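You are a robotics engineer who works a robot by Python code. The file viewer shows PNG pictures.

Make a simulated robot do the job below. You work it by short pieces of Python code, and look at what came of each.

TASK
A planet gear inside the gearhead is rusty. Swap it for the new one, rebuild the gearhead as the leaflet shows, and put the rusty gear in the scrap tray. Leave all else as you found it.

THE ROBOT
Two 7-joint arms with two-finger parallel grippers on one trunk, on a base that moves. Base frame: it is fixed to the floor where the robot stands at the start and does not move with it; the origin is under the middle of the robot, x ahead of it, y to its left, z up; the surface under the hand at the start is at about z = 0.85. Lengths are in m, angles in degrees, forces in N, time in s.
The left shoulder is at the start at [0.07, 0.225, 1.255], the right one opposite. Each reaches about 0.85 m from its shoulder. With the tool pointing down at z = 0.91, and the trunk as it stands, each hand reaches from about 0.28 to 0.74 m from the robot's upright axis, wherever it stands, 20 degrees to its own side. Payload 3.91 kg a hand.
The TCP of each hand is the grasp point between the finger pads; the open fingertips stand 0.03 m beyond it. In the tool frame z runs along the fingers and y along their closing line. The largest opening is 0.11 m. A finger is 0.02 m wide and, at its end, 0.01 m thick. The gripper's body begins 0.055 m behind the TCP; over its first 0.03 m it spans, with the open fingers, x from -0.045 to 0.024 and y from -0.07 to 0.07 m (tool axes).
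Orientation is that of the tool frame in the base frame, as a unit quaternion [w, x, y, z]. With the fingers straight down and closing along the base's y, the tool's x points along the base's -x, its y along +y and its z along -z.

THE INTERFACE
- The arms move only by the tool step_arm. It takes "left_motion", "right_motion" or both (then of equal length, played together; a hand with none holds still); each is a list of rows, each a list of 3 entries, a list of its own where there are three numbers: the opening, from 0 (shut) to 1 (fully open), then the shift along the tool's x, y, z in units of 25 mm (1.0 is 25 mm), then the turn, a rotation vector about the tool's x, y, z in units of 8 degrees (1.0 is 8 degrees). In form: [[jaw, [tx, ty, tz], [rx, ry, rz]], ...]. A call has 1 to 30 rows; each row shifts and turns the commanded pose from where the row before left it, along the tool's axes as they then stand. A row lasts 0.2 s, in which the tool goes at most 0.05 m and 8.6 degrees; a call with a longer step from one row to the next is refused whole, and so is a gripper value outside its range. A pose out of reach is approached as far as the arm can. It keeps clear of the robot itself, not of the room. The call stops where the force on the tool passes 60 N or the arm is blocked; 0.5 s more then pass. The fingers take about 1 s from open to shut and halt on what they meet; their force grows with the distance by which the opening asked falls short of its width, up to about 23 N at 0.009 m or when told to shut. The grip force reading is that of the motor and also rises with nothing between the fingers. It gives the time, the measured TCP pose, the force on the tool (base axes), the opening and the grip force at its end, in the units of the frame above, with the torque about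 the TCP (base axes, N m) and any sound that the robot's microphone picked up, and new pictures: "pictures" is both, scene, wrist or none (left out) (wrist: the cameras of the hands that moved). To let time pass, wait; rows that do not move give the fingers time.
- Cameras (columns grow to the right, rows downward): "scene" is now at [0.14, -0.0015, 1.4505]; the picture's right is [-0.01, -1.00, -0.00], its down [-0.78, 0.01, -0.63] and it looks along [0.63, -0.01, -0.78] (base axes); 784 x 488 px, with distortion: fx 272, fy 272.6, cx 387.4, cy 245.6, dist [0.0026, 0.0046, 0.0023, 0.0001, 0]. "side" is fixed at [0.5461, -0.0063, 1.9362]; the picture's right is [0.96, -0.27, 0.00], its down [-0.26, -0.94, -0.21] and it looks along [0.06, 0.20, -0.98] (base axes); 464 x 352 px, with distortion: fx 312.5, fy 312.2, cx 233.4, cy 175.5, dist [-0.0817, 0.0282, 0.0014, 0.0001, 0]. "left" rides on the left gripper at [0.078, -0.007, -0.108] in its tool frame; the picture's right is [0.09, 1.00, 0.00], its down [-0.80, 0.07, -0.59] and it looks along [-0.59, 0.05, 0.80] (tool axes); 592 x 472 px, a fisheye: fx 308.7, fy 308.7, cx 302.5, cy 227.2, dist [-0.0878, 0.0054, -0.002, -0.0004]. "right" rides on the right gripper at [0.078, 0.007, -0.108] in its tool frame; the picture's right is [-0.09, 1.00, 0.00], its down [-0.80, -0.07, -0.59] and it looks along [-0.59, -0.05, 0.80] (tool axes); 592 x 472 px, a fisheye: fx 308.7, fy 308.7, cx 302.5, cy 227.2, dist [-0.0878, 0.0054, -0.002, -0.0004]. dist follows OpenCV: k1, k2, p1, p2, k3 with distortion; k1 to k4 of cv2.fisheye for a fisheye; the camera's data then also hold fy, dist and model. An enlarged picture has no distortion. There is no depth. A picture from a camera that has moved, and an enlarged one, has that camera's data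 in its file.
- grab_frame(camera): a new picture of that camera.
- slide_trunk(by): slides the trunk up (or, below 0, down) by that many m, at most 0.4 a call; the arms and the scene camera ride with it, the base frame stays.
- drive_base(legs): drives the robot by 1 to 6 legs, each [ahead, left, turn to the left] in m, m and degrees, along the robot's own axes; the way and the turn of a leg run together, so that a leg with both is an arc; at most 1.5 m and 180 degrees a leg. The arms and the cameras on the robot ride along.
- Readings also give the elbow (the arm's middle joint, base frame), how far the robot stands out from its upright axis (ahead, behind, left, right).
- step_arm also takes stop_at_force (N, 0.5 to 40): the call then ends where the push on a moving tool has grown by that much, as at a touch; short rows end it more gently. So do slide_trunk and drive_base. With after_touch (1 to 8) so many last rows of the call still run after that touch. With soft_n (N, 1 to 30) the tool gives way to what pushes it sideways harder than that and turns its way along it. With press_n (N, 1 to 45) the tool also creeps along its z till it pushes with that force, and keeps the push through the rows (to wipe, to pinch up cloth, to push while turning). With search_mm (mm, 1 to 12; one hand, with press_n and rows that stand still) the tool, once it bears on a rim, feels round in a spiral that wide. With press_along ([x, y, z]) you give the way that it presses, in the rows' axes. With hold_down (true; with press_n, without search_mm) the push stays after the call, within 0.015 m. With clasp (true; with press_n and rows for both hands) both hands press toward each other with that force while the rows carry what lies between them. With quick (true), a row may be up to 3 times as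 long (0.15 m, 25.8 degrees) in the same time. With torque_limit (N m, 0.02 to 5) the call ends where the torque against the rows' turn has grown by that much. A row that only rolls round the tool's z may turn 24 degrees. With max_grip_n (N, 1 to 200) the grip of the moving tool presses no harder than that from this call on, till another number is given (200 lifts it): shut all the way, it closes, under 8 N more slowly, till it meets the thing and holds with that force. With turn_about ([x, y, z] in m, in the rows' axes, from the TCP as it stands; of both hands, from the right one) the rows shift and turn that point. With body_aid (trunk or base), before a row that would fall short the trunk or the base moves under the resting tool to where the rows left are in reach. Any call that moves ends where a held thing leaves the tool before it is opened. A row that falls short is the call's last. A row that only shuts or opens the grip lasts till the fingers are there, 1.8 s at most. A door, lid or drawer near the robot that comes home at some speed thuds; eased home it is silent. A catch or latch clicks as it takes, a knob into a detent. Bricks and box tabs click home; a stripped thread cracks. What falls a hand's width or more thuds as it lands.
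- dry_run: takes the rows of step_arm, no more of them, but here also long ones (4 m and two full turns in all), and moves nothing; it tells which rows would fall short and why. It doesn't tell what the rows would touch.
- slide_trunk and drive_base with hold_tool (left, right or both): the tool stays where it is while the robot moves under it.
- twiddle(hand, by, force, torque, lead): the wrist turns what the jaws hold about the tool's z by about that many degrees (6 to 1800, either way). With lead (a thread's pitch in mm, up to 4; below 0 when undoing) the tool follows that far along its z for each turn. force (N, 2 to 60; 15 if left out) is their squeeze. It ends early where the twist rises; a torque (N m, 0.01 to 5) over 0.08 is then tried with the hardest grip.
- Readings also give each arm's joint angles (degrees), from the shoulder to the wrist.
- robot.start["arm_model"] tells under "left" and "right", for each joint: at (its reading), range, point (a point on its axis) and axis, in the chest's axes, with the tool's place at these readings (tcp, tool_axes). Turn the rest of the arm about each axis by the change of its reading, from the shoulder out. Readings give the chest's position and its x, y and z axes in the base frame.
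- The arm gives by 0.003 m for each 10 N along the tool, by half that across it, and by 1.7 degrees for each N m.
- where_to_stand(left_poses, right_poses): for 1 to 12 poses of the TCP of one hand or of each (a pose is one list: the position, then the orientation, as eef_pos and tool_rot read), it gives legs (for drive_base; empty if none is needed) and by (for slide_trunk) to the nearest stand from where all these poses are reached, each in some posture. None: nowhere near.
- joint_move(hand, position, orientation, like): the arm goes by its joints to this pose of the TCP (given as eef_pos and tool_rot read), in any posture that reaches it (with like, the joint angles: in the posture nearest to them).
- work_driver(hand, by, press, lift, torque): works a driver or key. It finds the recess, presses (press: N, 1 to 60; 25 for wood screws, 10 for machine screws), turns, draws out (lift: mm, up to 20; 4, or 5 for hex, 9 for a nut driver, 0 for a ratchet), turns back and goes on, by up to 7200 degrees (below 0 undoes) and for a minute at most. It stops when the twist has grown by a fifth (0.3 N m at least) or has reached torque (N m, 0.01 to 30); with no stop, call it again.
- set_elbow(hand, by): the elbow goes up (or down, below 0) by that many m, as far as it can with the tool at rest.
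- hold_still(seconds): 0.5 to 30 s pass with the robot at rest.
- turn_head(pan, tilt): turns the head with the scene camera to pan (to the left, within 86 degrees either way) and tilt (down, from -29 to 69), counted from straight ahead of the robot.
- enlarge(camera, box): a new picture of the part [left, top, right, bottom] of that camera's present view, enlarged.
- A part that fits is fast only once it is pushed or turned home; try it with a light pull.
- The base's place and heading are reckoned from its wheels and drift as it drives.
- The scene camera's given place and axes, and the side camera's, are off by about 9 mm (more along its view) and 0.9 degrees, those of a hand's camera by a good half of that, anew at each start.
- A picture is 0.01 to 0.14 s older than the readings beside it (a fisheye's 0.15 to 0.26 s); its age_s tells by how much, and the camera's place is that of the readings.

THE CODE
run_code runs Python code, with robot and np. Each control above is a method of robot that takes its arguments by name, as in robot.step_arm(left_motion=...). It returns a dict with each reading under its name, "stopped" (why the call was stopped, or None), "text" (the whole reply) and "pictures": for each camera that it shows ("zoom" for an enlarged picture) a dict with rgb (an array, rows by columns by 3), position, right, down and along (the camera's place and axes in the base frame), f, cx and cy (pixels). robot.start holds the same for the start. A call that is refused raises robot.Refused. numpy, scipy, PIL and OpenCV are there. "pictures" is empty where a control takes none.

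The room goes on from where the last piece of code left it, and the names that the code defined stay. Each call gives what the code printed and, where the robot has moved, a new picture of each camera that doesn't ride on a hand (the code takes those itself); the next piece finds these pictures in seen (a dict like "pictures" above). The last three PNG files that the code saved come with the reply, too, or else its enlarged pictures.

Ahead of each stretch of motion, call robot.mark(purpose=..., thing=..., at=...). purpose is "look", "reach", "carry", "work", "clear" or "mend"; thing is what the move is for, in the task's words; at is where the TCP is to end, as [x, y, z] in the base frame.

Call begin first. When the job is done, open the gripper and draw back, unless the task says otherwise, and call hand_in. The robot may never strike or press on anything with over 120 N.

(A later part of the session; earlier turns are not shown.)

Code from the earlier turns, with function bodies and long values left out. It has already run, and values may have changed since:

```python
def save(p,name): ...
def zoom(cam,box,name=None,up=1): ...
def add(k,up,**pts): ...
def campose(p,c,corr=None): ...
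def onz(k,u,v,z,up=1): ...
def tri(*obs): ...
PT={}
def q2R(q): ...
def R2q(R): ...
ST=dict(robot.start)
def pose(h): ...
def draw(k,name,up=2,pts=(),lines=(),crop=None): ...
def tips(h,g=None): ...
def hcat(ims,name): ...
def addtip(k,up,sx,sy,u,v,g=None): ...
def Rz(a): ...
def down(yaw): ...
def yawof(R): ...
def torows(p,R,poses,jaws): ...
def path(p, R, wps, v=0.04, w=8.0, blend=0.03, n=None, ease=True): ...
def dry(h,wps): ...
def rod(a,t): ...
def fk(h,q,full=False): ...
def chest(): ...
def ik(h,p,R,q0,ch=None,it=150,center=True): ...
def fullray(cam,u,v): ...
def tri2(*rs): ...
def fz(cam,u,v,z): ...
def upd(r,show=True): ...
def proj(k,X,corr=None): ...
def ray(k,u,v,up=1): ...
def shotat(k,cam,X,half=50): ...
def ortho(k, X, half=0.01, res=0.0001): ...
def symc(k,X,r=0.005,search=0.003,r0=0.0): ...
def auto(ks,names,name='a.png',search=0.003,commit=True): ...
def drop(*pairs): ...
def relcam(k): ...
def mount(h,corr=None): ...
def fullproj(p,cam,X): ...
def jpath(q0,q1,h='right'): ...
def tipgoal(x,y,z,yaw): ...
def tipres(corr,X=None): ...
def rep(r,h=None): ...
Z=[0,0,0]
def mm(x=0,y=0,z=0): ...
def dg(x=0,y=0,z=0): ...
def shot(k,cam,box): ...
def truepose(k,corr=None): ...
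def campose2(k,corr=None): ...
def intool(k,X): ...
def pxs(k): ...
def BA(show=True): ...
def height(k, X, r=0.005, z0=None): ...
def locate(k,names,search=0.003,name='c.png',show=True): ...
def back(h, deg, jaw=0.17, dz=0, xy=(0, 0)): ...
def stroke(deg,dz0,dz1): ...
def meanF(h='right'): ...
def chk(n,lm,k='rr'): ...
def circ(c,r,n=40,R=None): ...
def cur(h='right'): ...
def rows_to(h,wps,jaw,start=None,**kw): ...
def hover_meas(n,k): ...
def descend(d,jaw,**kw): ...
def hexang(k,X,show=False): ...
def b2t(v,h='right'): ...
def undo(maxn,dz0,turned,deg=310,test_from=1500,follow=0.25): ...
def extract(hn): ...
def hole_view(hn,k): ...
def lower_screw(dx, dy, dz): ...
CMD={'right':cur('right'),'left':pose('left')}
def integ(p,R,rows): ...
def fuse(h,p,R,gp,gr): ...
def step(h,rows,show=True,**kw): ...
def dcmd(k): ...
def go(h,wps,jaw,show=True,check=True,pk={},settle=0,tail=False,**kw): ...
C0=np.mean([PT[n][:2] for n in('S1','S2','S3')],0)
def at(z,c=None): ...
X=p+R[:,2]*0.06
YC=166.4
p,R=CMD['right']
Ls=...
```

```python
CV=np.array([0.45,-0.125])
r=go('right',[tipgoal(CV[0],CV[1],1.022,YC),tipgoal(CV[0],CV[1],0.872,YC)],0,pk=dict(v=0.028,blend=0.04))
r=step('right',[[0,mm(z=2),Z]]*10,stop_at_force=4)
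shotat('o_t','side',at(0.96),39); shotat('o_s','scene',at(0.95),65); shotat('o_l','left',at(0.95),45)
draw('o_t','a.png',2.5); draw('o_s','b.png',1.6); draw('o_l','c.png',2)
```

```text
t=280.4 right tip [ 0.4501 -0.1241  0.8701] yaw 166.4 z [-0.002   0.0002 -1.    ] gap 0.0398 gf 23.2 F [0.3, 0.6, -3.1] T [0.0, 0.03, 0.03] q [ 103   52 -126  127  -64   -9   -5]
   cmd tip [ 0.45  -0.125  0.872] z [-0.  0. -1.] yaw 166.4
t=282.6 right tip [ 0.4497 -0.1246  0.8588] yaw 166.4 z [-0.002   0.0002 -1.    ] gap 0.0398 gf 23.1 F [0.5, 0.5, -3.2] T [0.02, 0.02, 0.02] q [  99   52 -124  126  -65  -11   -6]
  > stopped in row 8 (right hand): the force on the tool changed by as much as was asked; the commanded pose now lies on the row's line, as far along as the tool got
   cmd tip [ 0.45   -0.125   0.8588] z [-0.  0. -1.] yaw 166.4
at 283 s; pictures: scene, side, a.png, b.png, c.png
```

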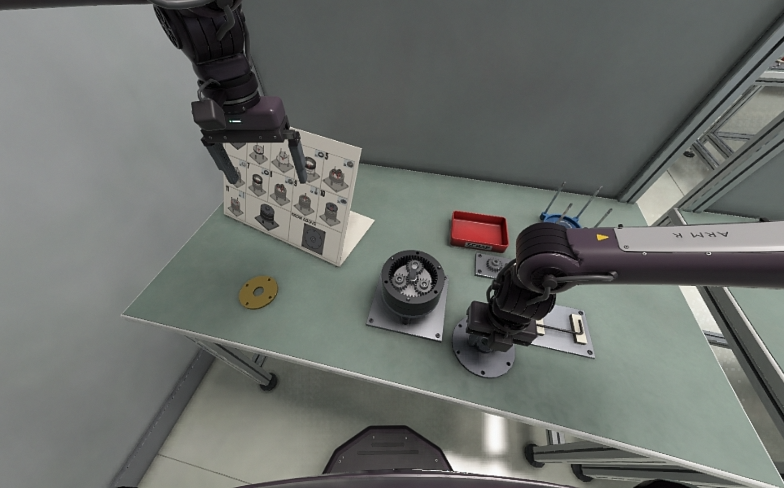

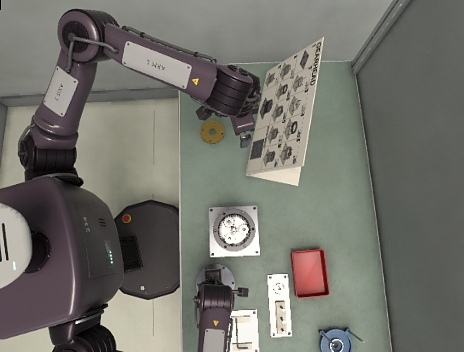

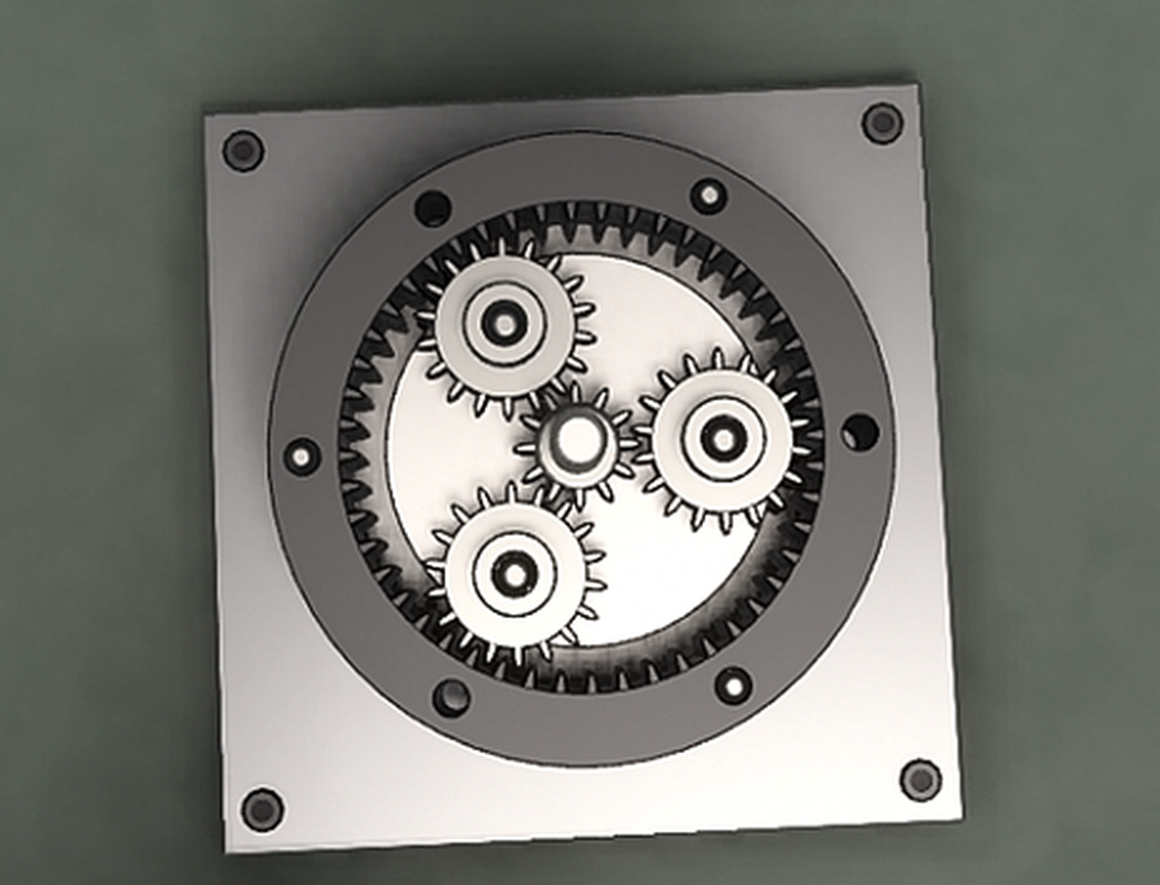

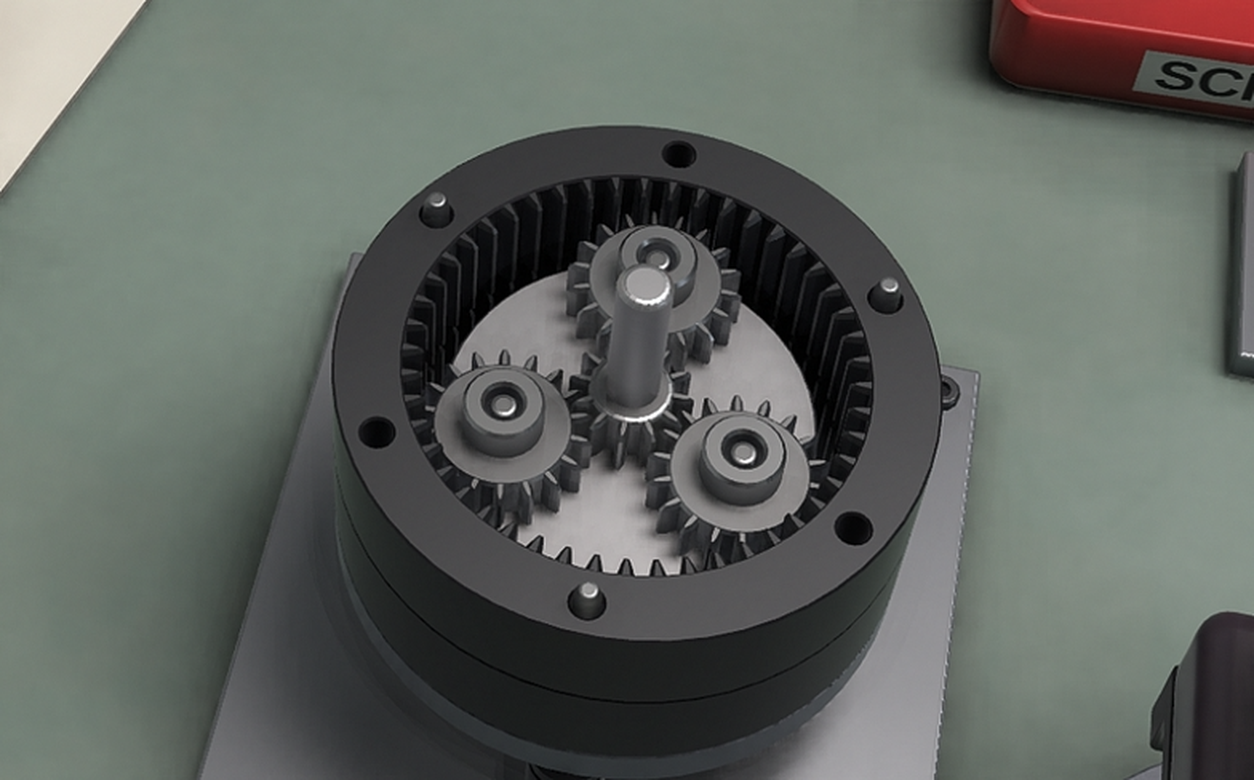

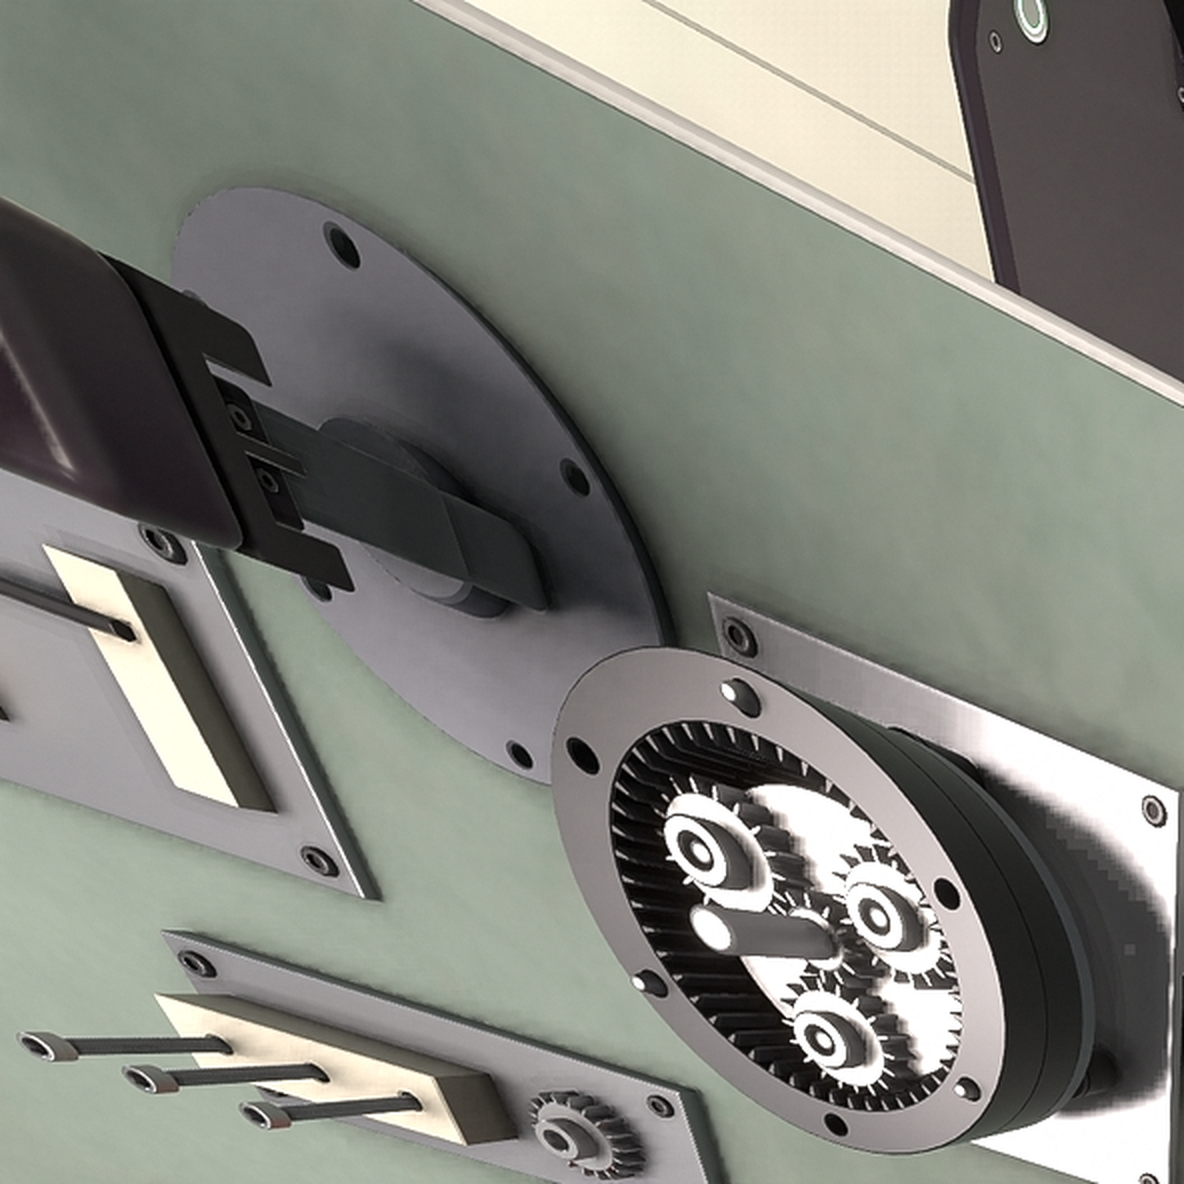

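```python
def scene_loc(k='scw'):
    shotat(k,'scene',[0.54,-0.08,0.87],130); return locate(k,['Bnl','Bnr','Hnl','Hfl','Hnr','Kfl'],name=None)
def left_loc(k='lw'):
    shotat(k,'left',[0.56,0.026,0.93],60); return locate(k,['Bnl','Bnr','Bfl','Hnl','Hfl','Kfl'],name=None)
scene_loc(); left_loc()
U={}
U['A']=tri(('o_t',505,323,2.5),('o_s',503,399,1.6),('o_l',877,911,2))
U['B']=tri(('o_t',723,438,2.5),('o_s',657,256,1.6),('o_l',819,1036,2))
U['C']=tri(('o_t',515,573,2.5),('o_s',744,447,1.6),('o_l',696,850,2))
for n,X in U.items(): print(n,X,np.linalg.norm(X[:2]-C0),np.degrees(np.arctan2(*(X[:2]-C0)[::-1])))
print('dowel tops',tri(('o_t',301,456,2.5),('o_s',589,589,1.6),('o_l',728,690,2)))
print('pin top',tri(('o_t',515,574,2.5),('o_s',744,453,1.6),('o_l',699,852,2)))
def rz(k1,k2,k3=None): pass
zt=0.9595
Ls=[circ(at(0.963),0.0655),circ(at(0.963),0.0505),circ(at(0.963),0.046),circ(at(0.940),0.041)]
for X in U.values(): Ls+=[circ(at(zt,X),0.009),circ(at(0.950,X),0.009),circ(at(0.950,X),0.0155),circ(at(0.950,X),0.020)]
Ls+=[circ(at(0.950),0.0095),circ(at(0.950),0.006),circ(at(0.994),0.006)]
draw('o_t','a.png',4,lines=Ls,crop=(400,180,1480,1260)); draw('o_s','b.png',3,lines=Ls,crop=(600,200,1800,1300)); draw('o_l','c.png',4,lines=Ls,crop=(1050,1250,2100,2350))
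```

```text
locate scw corr [-0.2 -0.  -0.1] [ 0.02  0.04 -0.02] Bnl:0.2 Bnr:0.1 Hnl:0.4 Hfl:0.2 Hnr:6.8 Kfl:1.7
locate lw corr [-0.1 -0.7  0. ] [-0.06  0.02  0.01] Bnl:0.4 Bnr:0.2 Bfl:0.2 Hnl:0.2 Hfl:0.3 Kfl:0.1 tip [0.6412 0.2863 1.1411] z [-0.0044 -0.001  -1.    ]
A [0.5486 0.0547 0.9602] 0.030530984046837205 106.45159912290733
B [0.586  0.0187 0.9606] 0.02943077525663241 -13.047943249148295
C [0.5368 0.0041 0.9607] 0.029541446459374066 -133.7881702492468
dowel tops [0.5007 0.0392 0.9669]
pin top [0.5368 0.0038 0.959 ]
at 283 s; pictures: a.png, b.png, c.png
```

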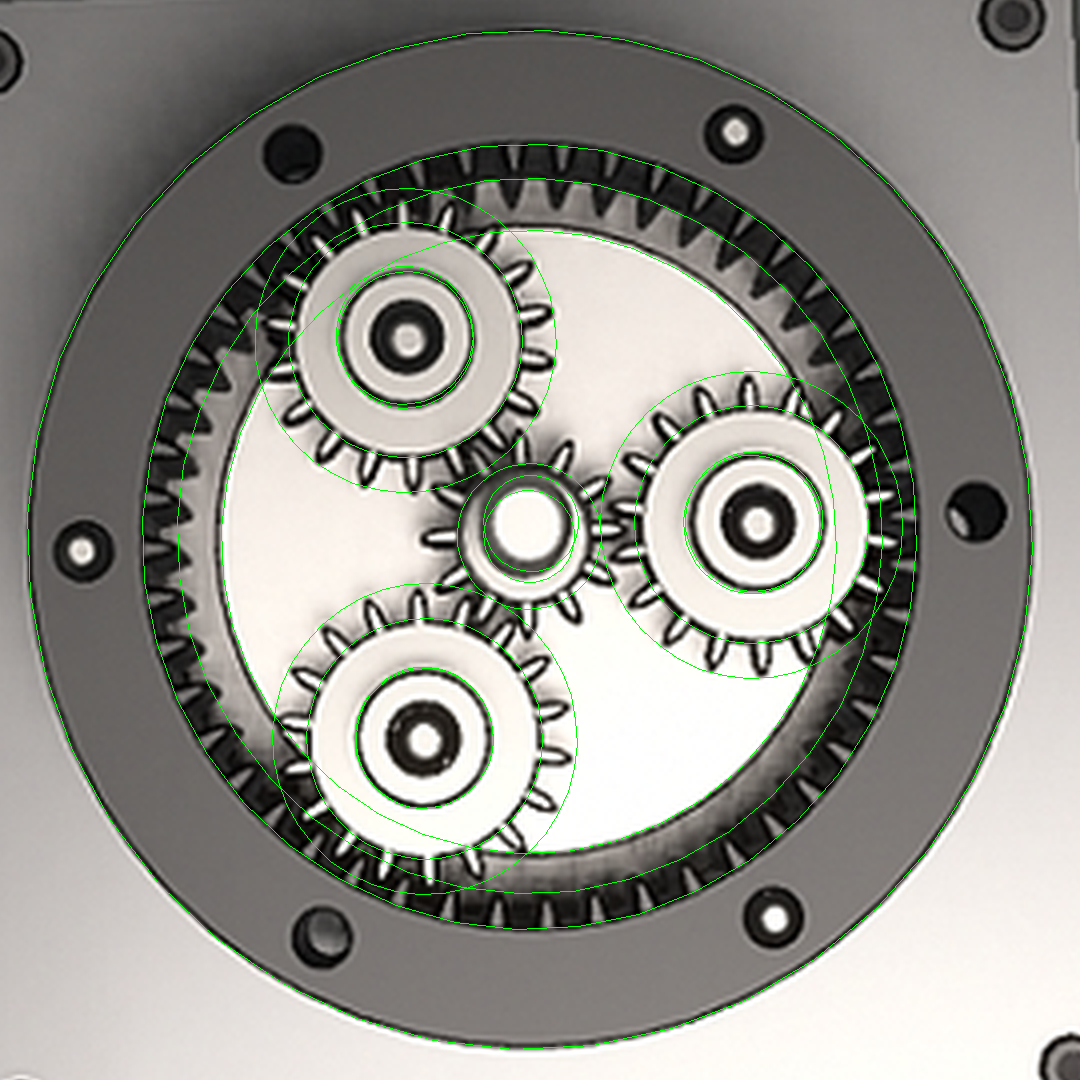

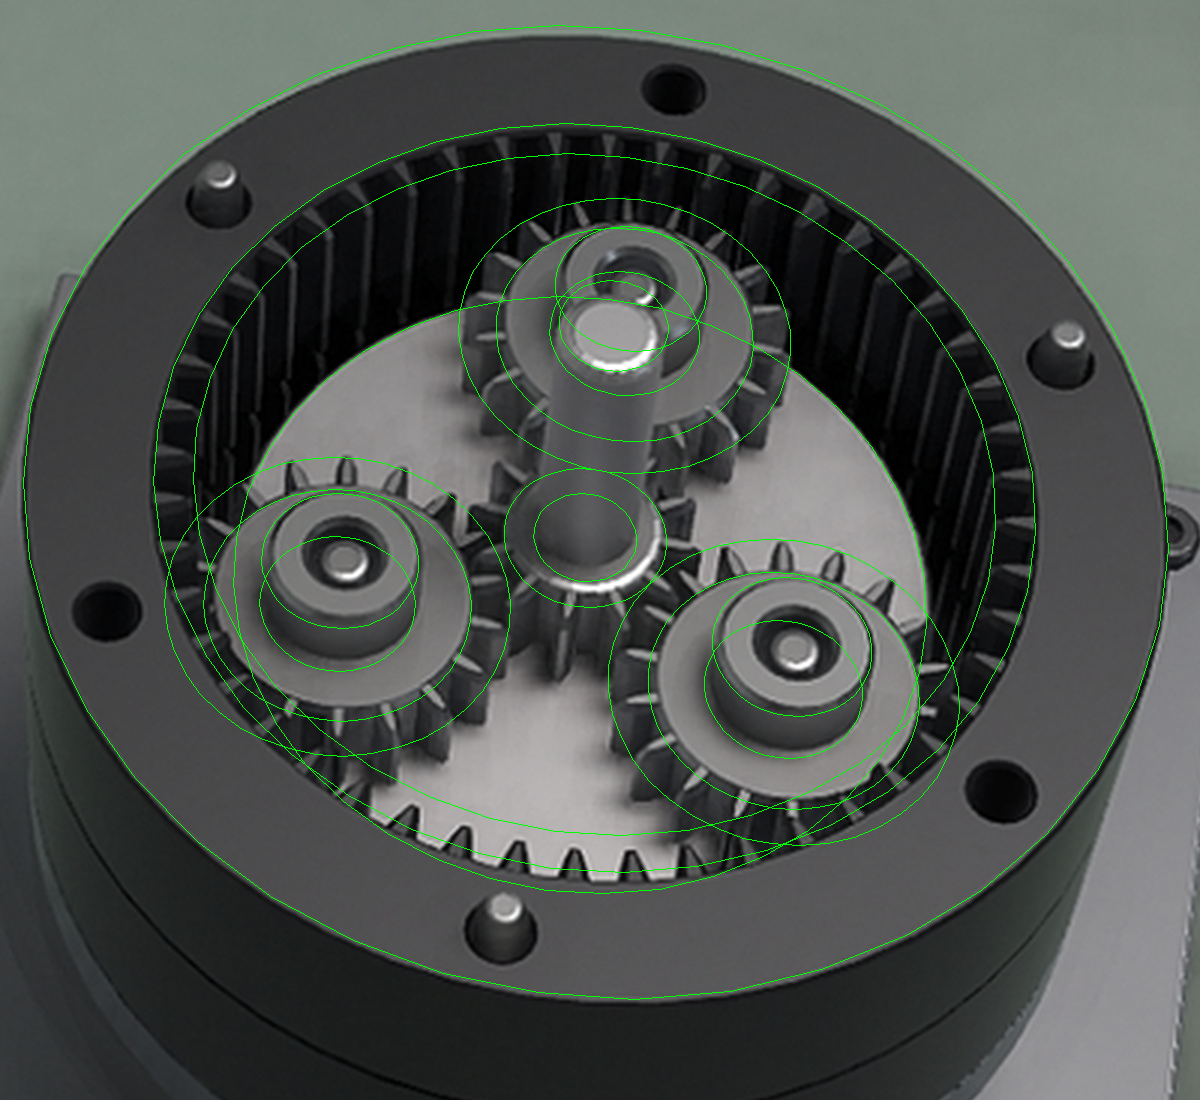

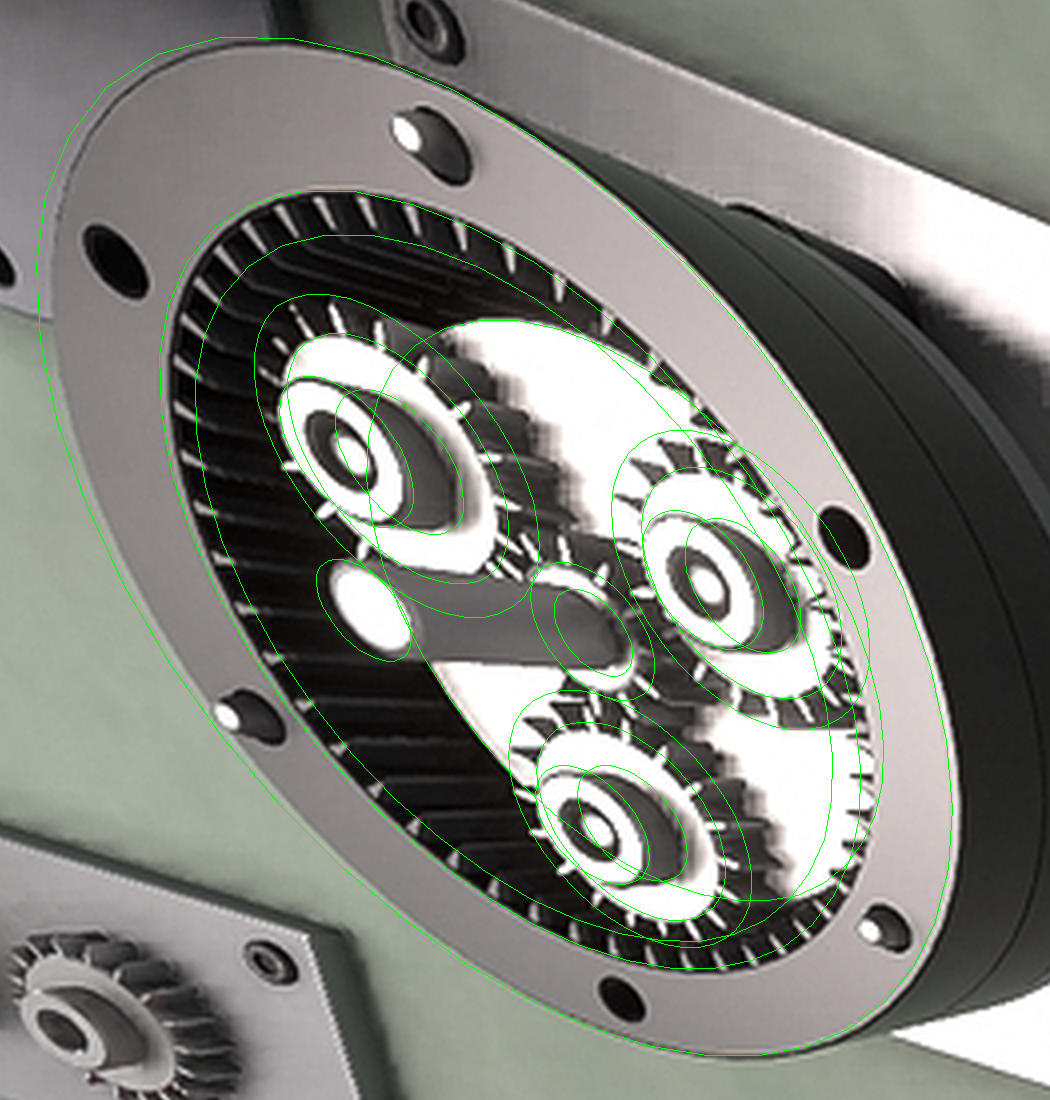

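```python
shot('fg','right',[300,150,470,320])
p,R=truepose('fg'); g=ST['right_finger_gap']/2
Ls=[]
for dy in(0,0.005,0.01,0.015,0.02,0.025): Ls.append([p+R@[0.01,g+dy,z] for z in(0.03,-0.05)])
for z in np.arange(0.03,-0.051,-0.01): Ls.append([p+R@[0.01,g+dy,z] for dy in(0,0.025)])
draw('fg','a.png',2,lines=Ls)
shotat('fgl','left',p+R@[0,0,0],50)
Ls=[]
for dy,z0,z1 in((0.01,0.03,0.01),(0.015,0.01,-0.05)):
    for x in(-0.01,0.01): Ls.append([p+R@[x,-g-dy,z] for z in(z0,z1)])
    for z in np.arange(z0,z1-0.001,-0.01): Ls.append([p+R@[x,-g-dy,z] for x in(-.01,.01)])
draw('fgl','b.png',2,lines=Ls)
```

```text
at 283 s; pictures: a.png, b.png
```

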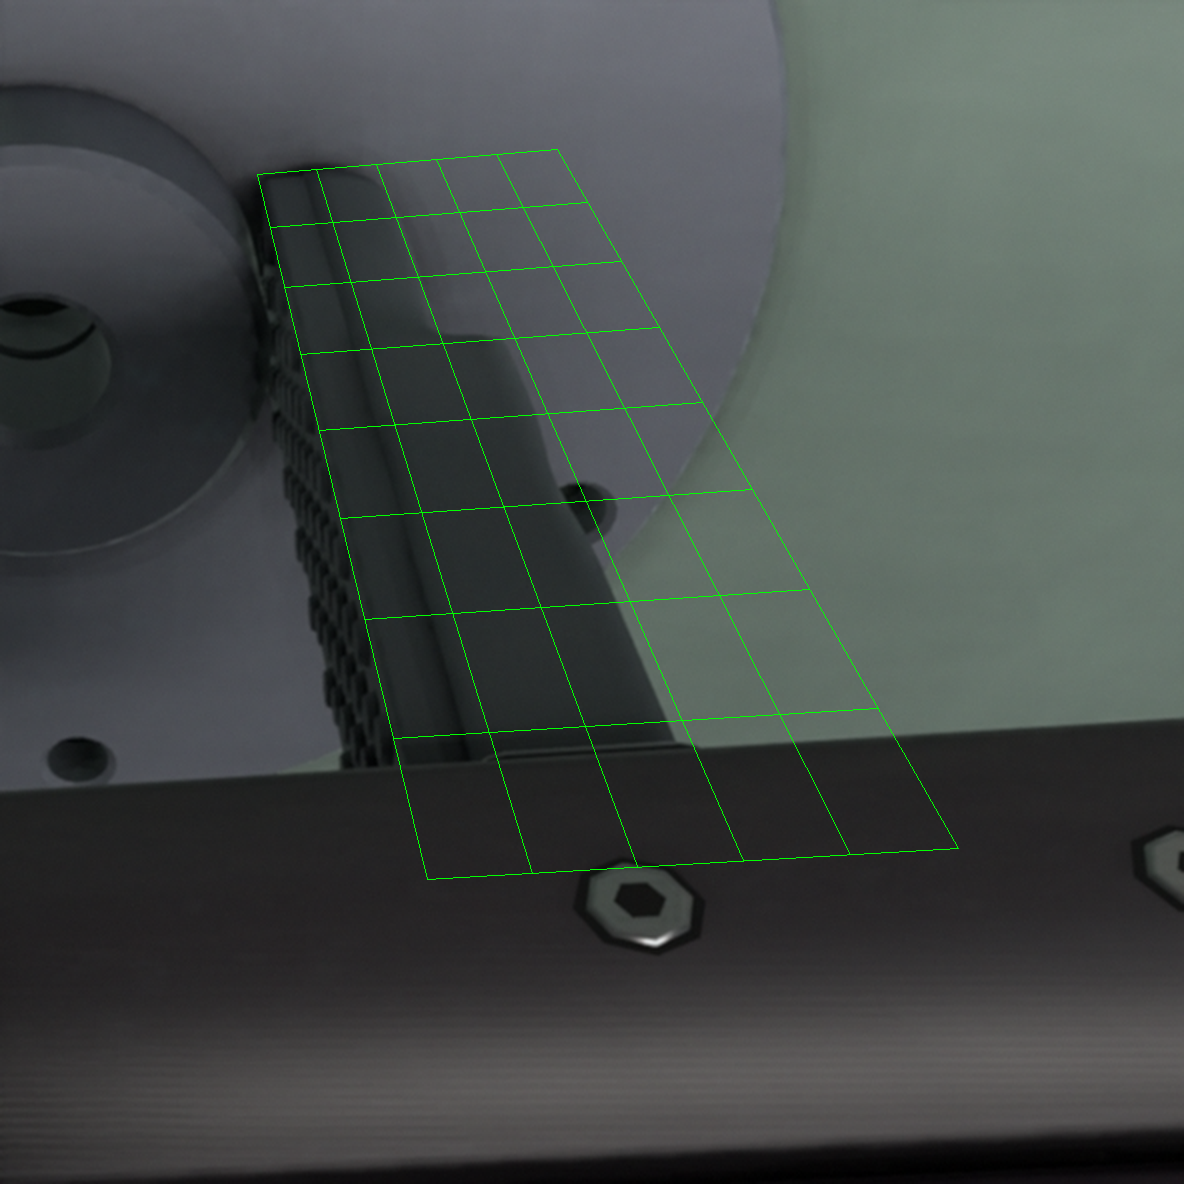

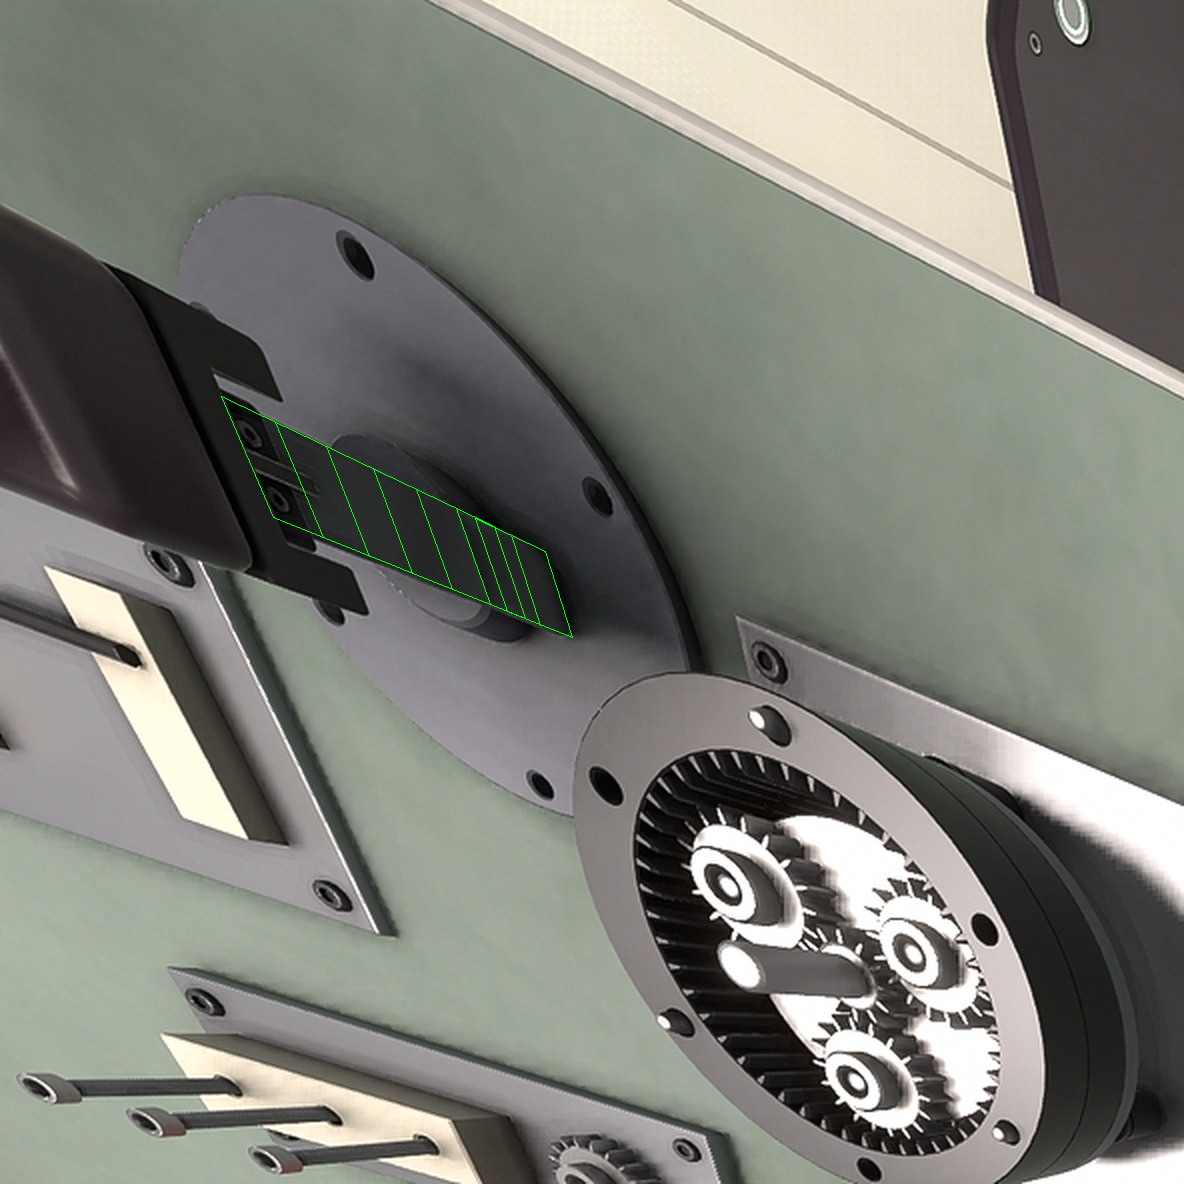

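```python
U_=np.array([np.cos(np.radians(-13.6)),np.sin(np.radians(-13.6))]); V_=np.array([-U_[1],U_[0]])
def uv(u,v): return C0+u*U_+v*V_
robot.mark(purpose='clear',thing='gearhead cover on the bench',at=[0.45,-0.125,0.93])
r=step('right',[[0,mm(z=0.8),Z],[0.5,Z,Z]],show=False)
robot.mark(purpose='reach',thing='input sun gear',at=[C0[0],C0[1],1.0])
p,R=CMD['right']
r=go('right',[(p+[0,0,0.08],None),tipgoal(0.475,-0.09,1.02,YC),tipgoal(C0[0],C0[1],1.025,YC),tipgoal(C0[0],C0[1],0.985,YC)],([0,0.2,0.6,1],[0.5,0.5,0.27,0.27]),pk=dict(v=0.035),tail=True,settle=2)
def gh_view(k,lm=('Bfl','Bfr','Bnl','Bnr'),half=135):
    shotat(k,'right',at(0.93),half); locate(k,list(lm),search=0.004,name=None); dcmd(k)
gh_view('u1',('Bfl','Bfr'))
Ls=[circ(at(0.962),0.0655),circ(at(0.9945),0.0055)]+[circ(at(0.9605,X),0.009) for X in U.values()]
draw('u1','a.png',2,lines=Ls); print(intool('u1',at(0.9945)))
shotat('u1z','right',at(0.95),70); draw('u1z','b.png',2)
```

```text
t=288.5 right tip [0.557  0.0261 0.9872] yaw 166.2 z [-0.0022 -0.0017 -1.    ] gap 0.0298 gf 0.1 F [-0.8, -0.3, 0.4] T [0.02, 0.01, 0.01] q [ 116   19 -116  104  -68   20    7]
  > left_mean force: [0.26, -0.19, 0.0]
  > right_mean force: [0.17, -0.41, 0.32]
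   cmd tip [0.5573 0.0254 0.9852] z [-0.0003 -0.0002 -1.    ] yaw 166.4
locate u1 corr [-0.1  0.4 -0.3] [ 0.03  0.02 -0.01] Bfl:0.3 Bfr:0.4 tip [0.5569 0.0266 0.9869] z [-0.0026 -0.0011 -1.    ]
true-cmd (tip) mm [-0.4  1.1  1.7] rot [-0.05  0.13 -0.17]
[0.0007 0.0011 0.0224]
at 288 s; pictures: scene, side, a.png, b.png
```

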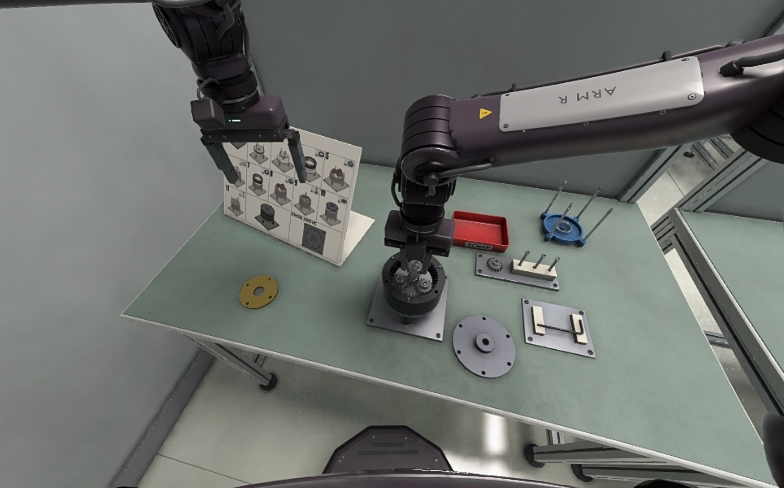

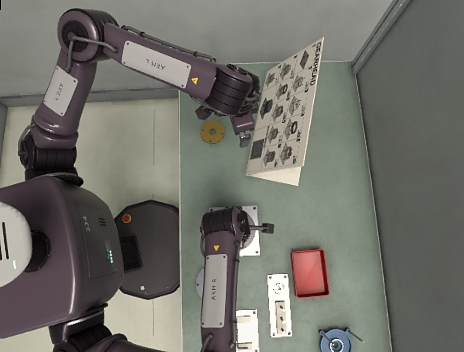

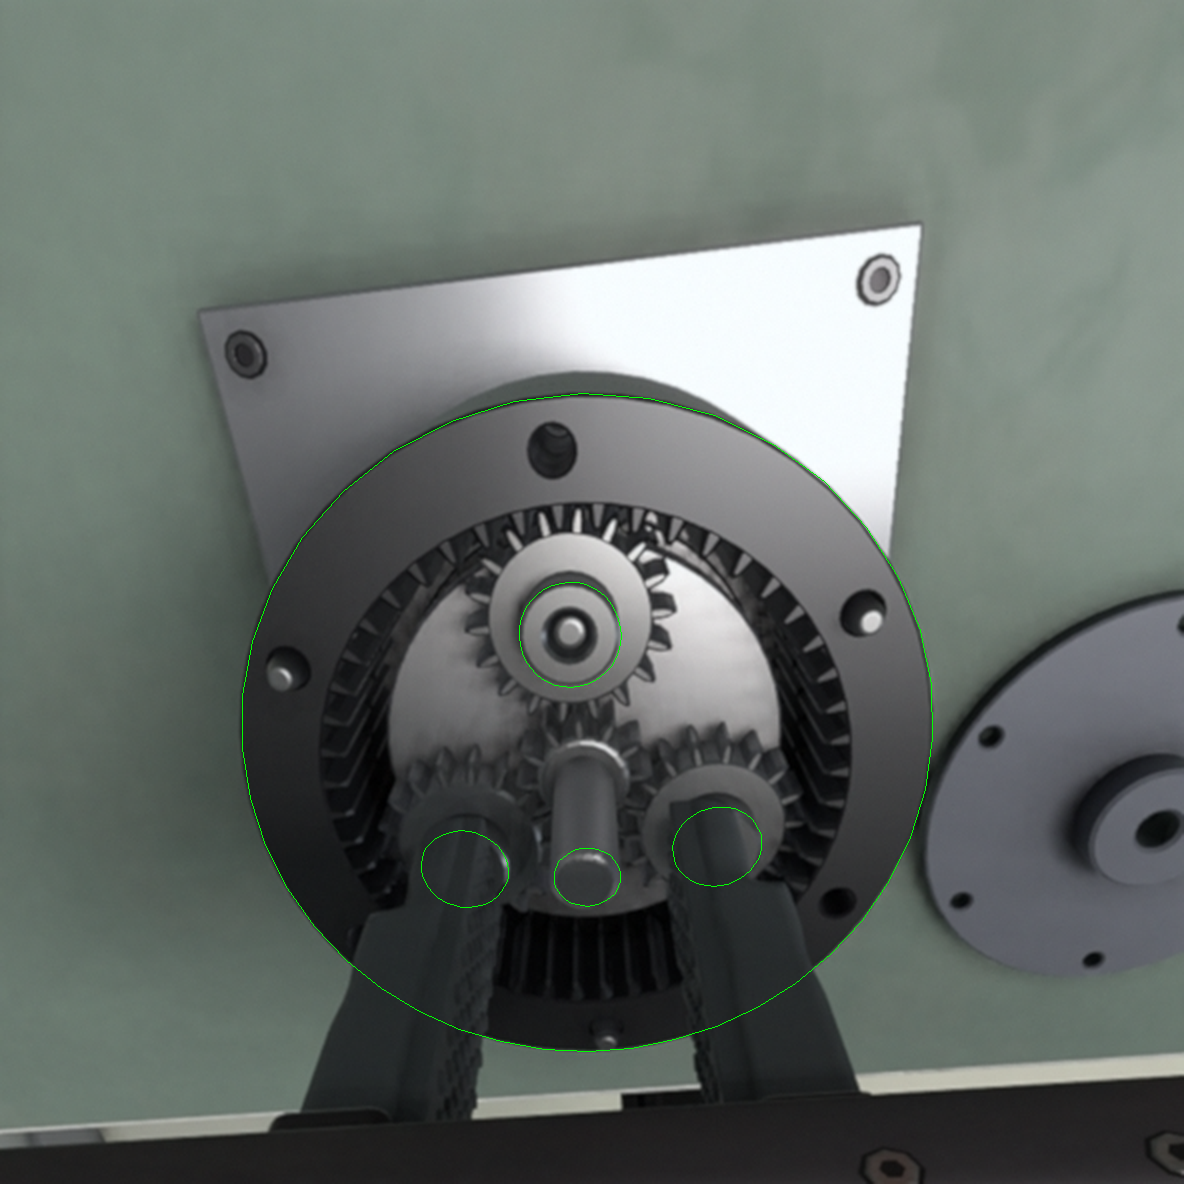

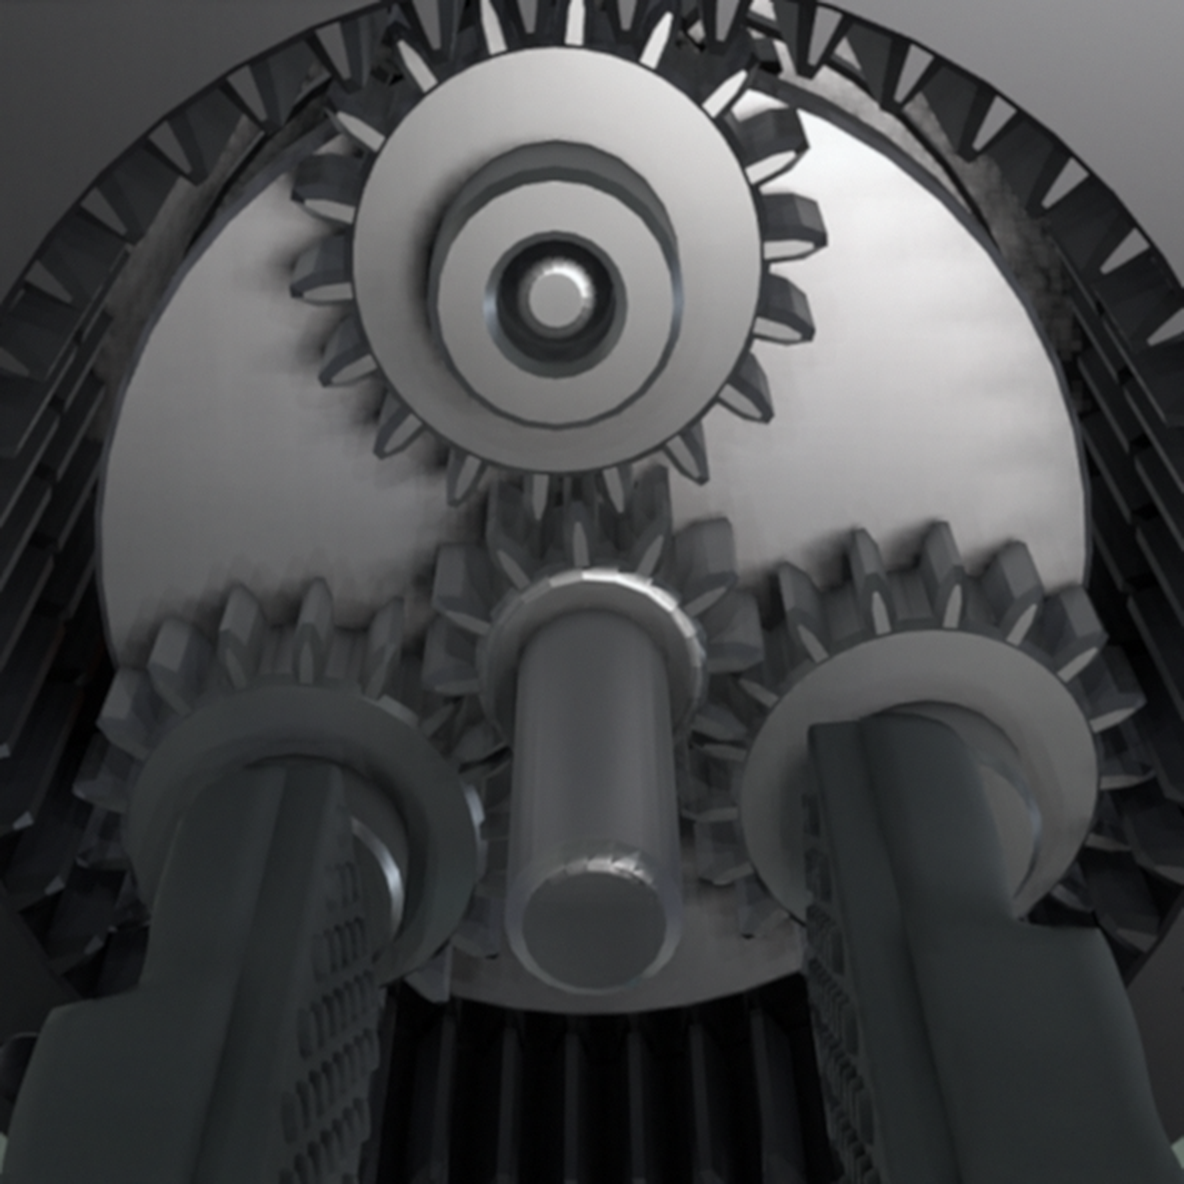

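```python
fuse('right',*truepose('u1'),0.5,0.3)
r=go('right',[tipgoal(C0[0],C0[1],0.972,YC)],0.22,pk=dict(v=0.006),show=False)
r=step('right',[[0,Z,Z]]*2)
gh_view('u2',('Bfl','Bfr')); print(intool('u2',at(0.9945))); shotat('u2z','right',at(0.95),70)
SUNP=uv(0.05,-0.228)
robot.mark(purpose='carry',thing='input sun gear',at=[SUNP[0],SUNP[1],0.912])
r=step('right',[[0,mm(z=-a),Z] for a in(1,2,3,4,5,6,7,7,5,2)]+[[0,Z,Z]]*3,stop_at_force=10)
shotat('u3z','right',at(0.96),80); shotat('u3l','left',at(0.97),45); shotat('u3s','scene',at(0.96),65)
hcat([draw('u2z',None,1.3),draw('u3z',None,1.3)],'a.png'); draw('u3l','b.png',2); draw('u3s','c.png',1.5)
```

```text
t=290.7 right tip [0.5571 0.0255 0.9731] yaw 166.2 z [-0.0044 -0.0035 -1.    ] gap 0.0107 gf 23.4 F [-0.5, -0.6, -0.2] T [-0.04, 0.06, -0.01] q [ 115   19 -118  104  -66   18    7]
  > left_mean force: [0.17, -0.01, 0.08]
  > right_mean force: [-0.08, -0.07, -0.12]
   cmd tip [0.5572 0.0254 0.9721] z [-0.0008 -0.0006 -1.    ] yaw 166.4
locate u2 corr [ 0.1  0.3 -0.3] [ 0.02  0.   -0.  ] Bfl:0.2 Bfr:0.3 tip [0.5572 0.0258 0.9728] z [-0.0045 -0.0031 -1.    ]
true-cmd (tip) mm [-0.1  0.3  0.6] rot [-0.14  0.21 -0.14]
[0.0001 0.0004 0.0083]
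t=293.7 right tip [0.5554 0.0248 1.0139] yaw 166.2 z [-0.0025 -0.0037 -1.    ] gap 0.0107 gf 23.0 F [0.4, -0.2, -0.8] T [0.02, 0.02, 0.0] q [ 119   20 -115  105  -69   23    7]
  > left_mean force: [-0.24, 0.11, 0.18]
  > right_mean force: [0.12, -0.24, -0.89]
   cmd tip [0.5571 0.0254 1.0141] z [-0.001 -0.001 -1.   ] yaw 166.3
at 294 s; pictures: scene, side, a.png, b.png, c.png
```

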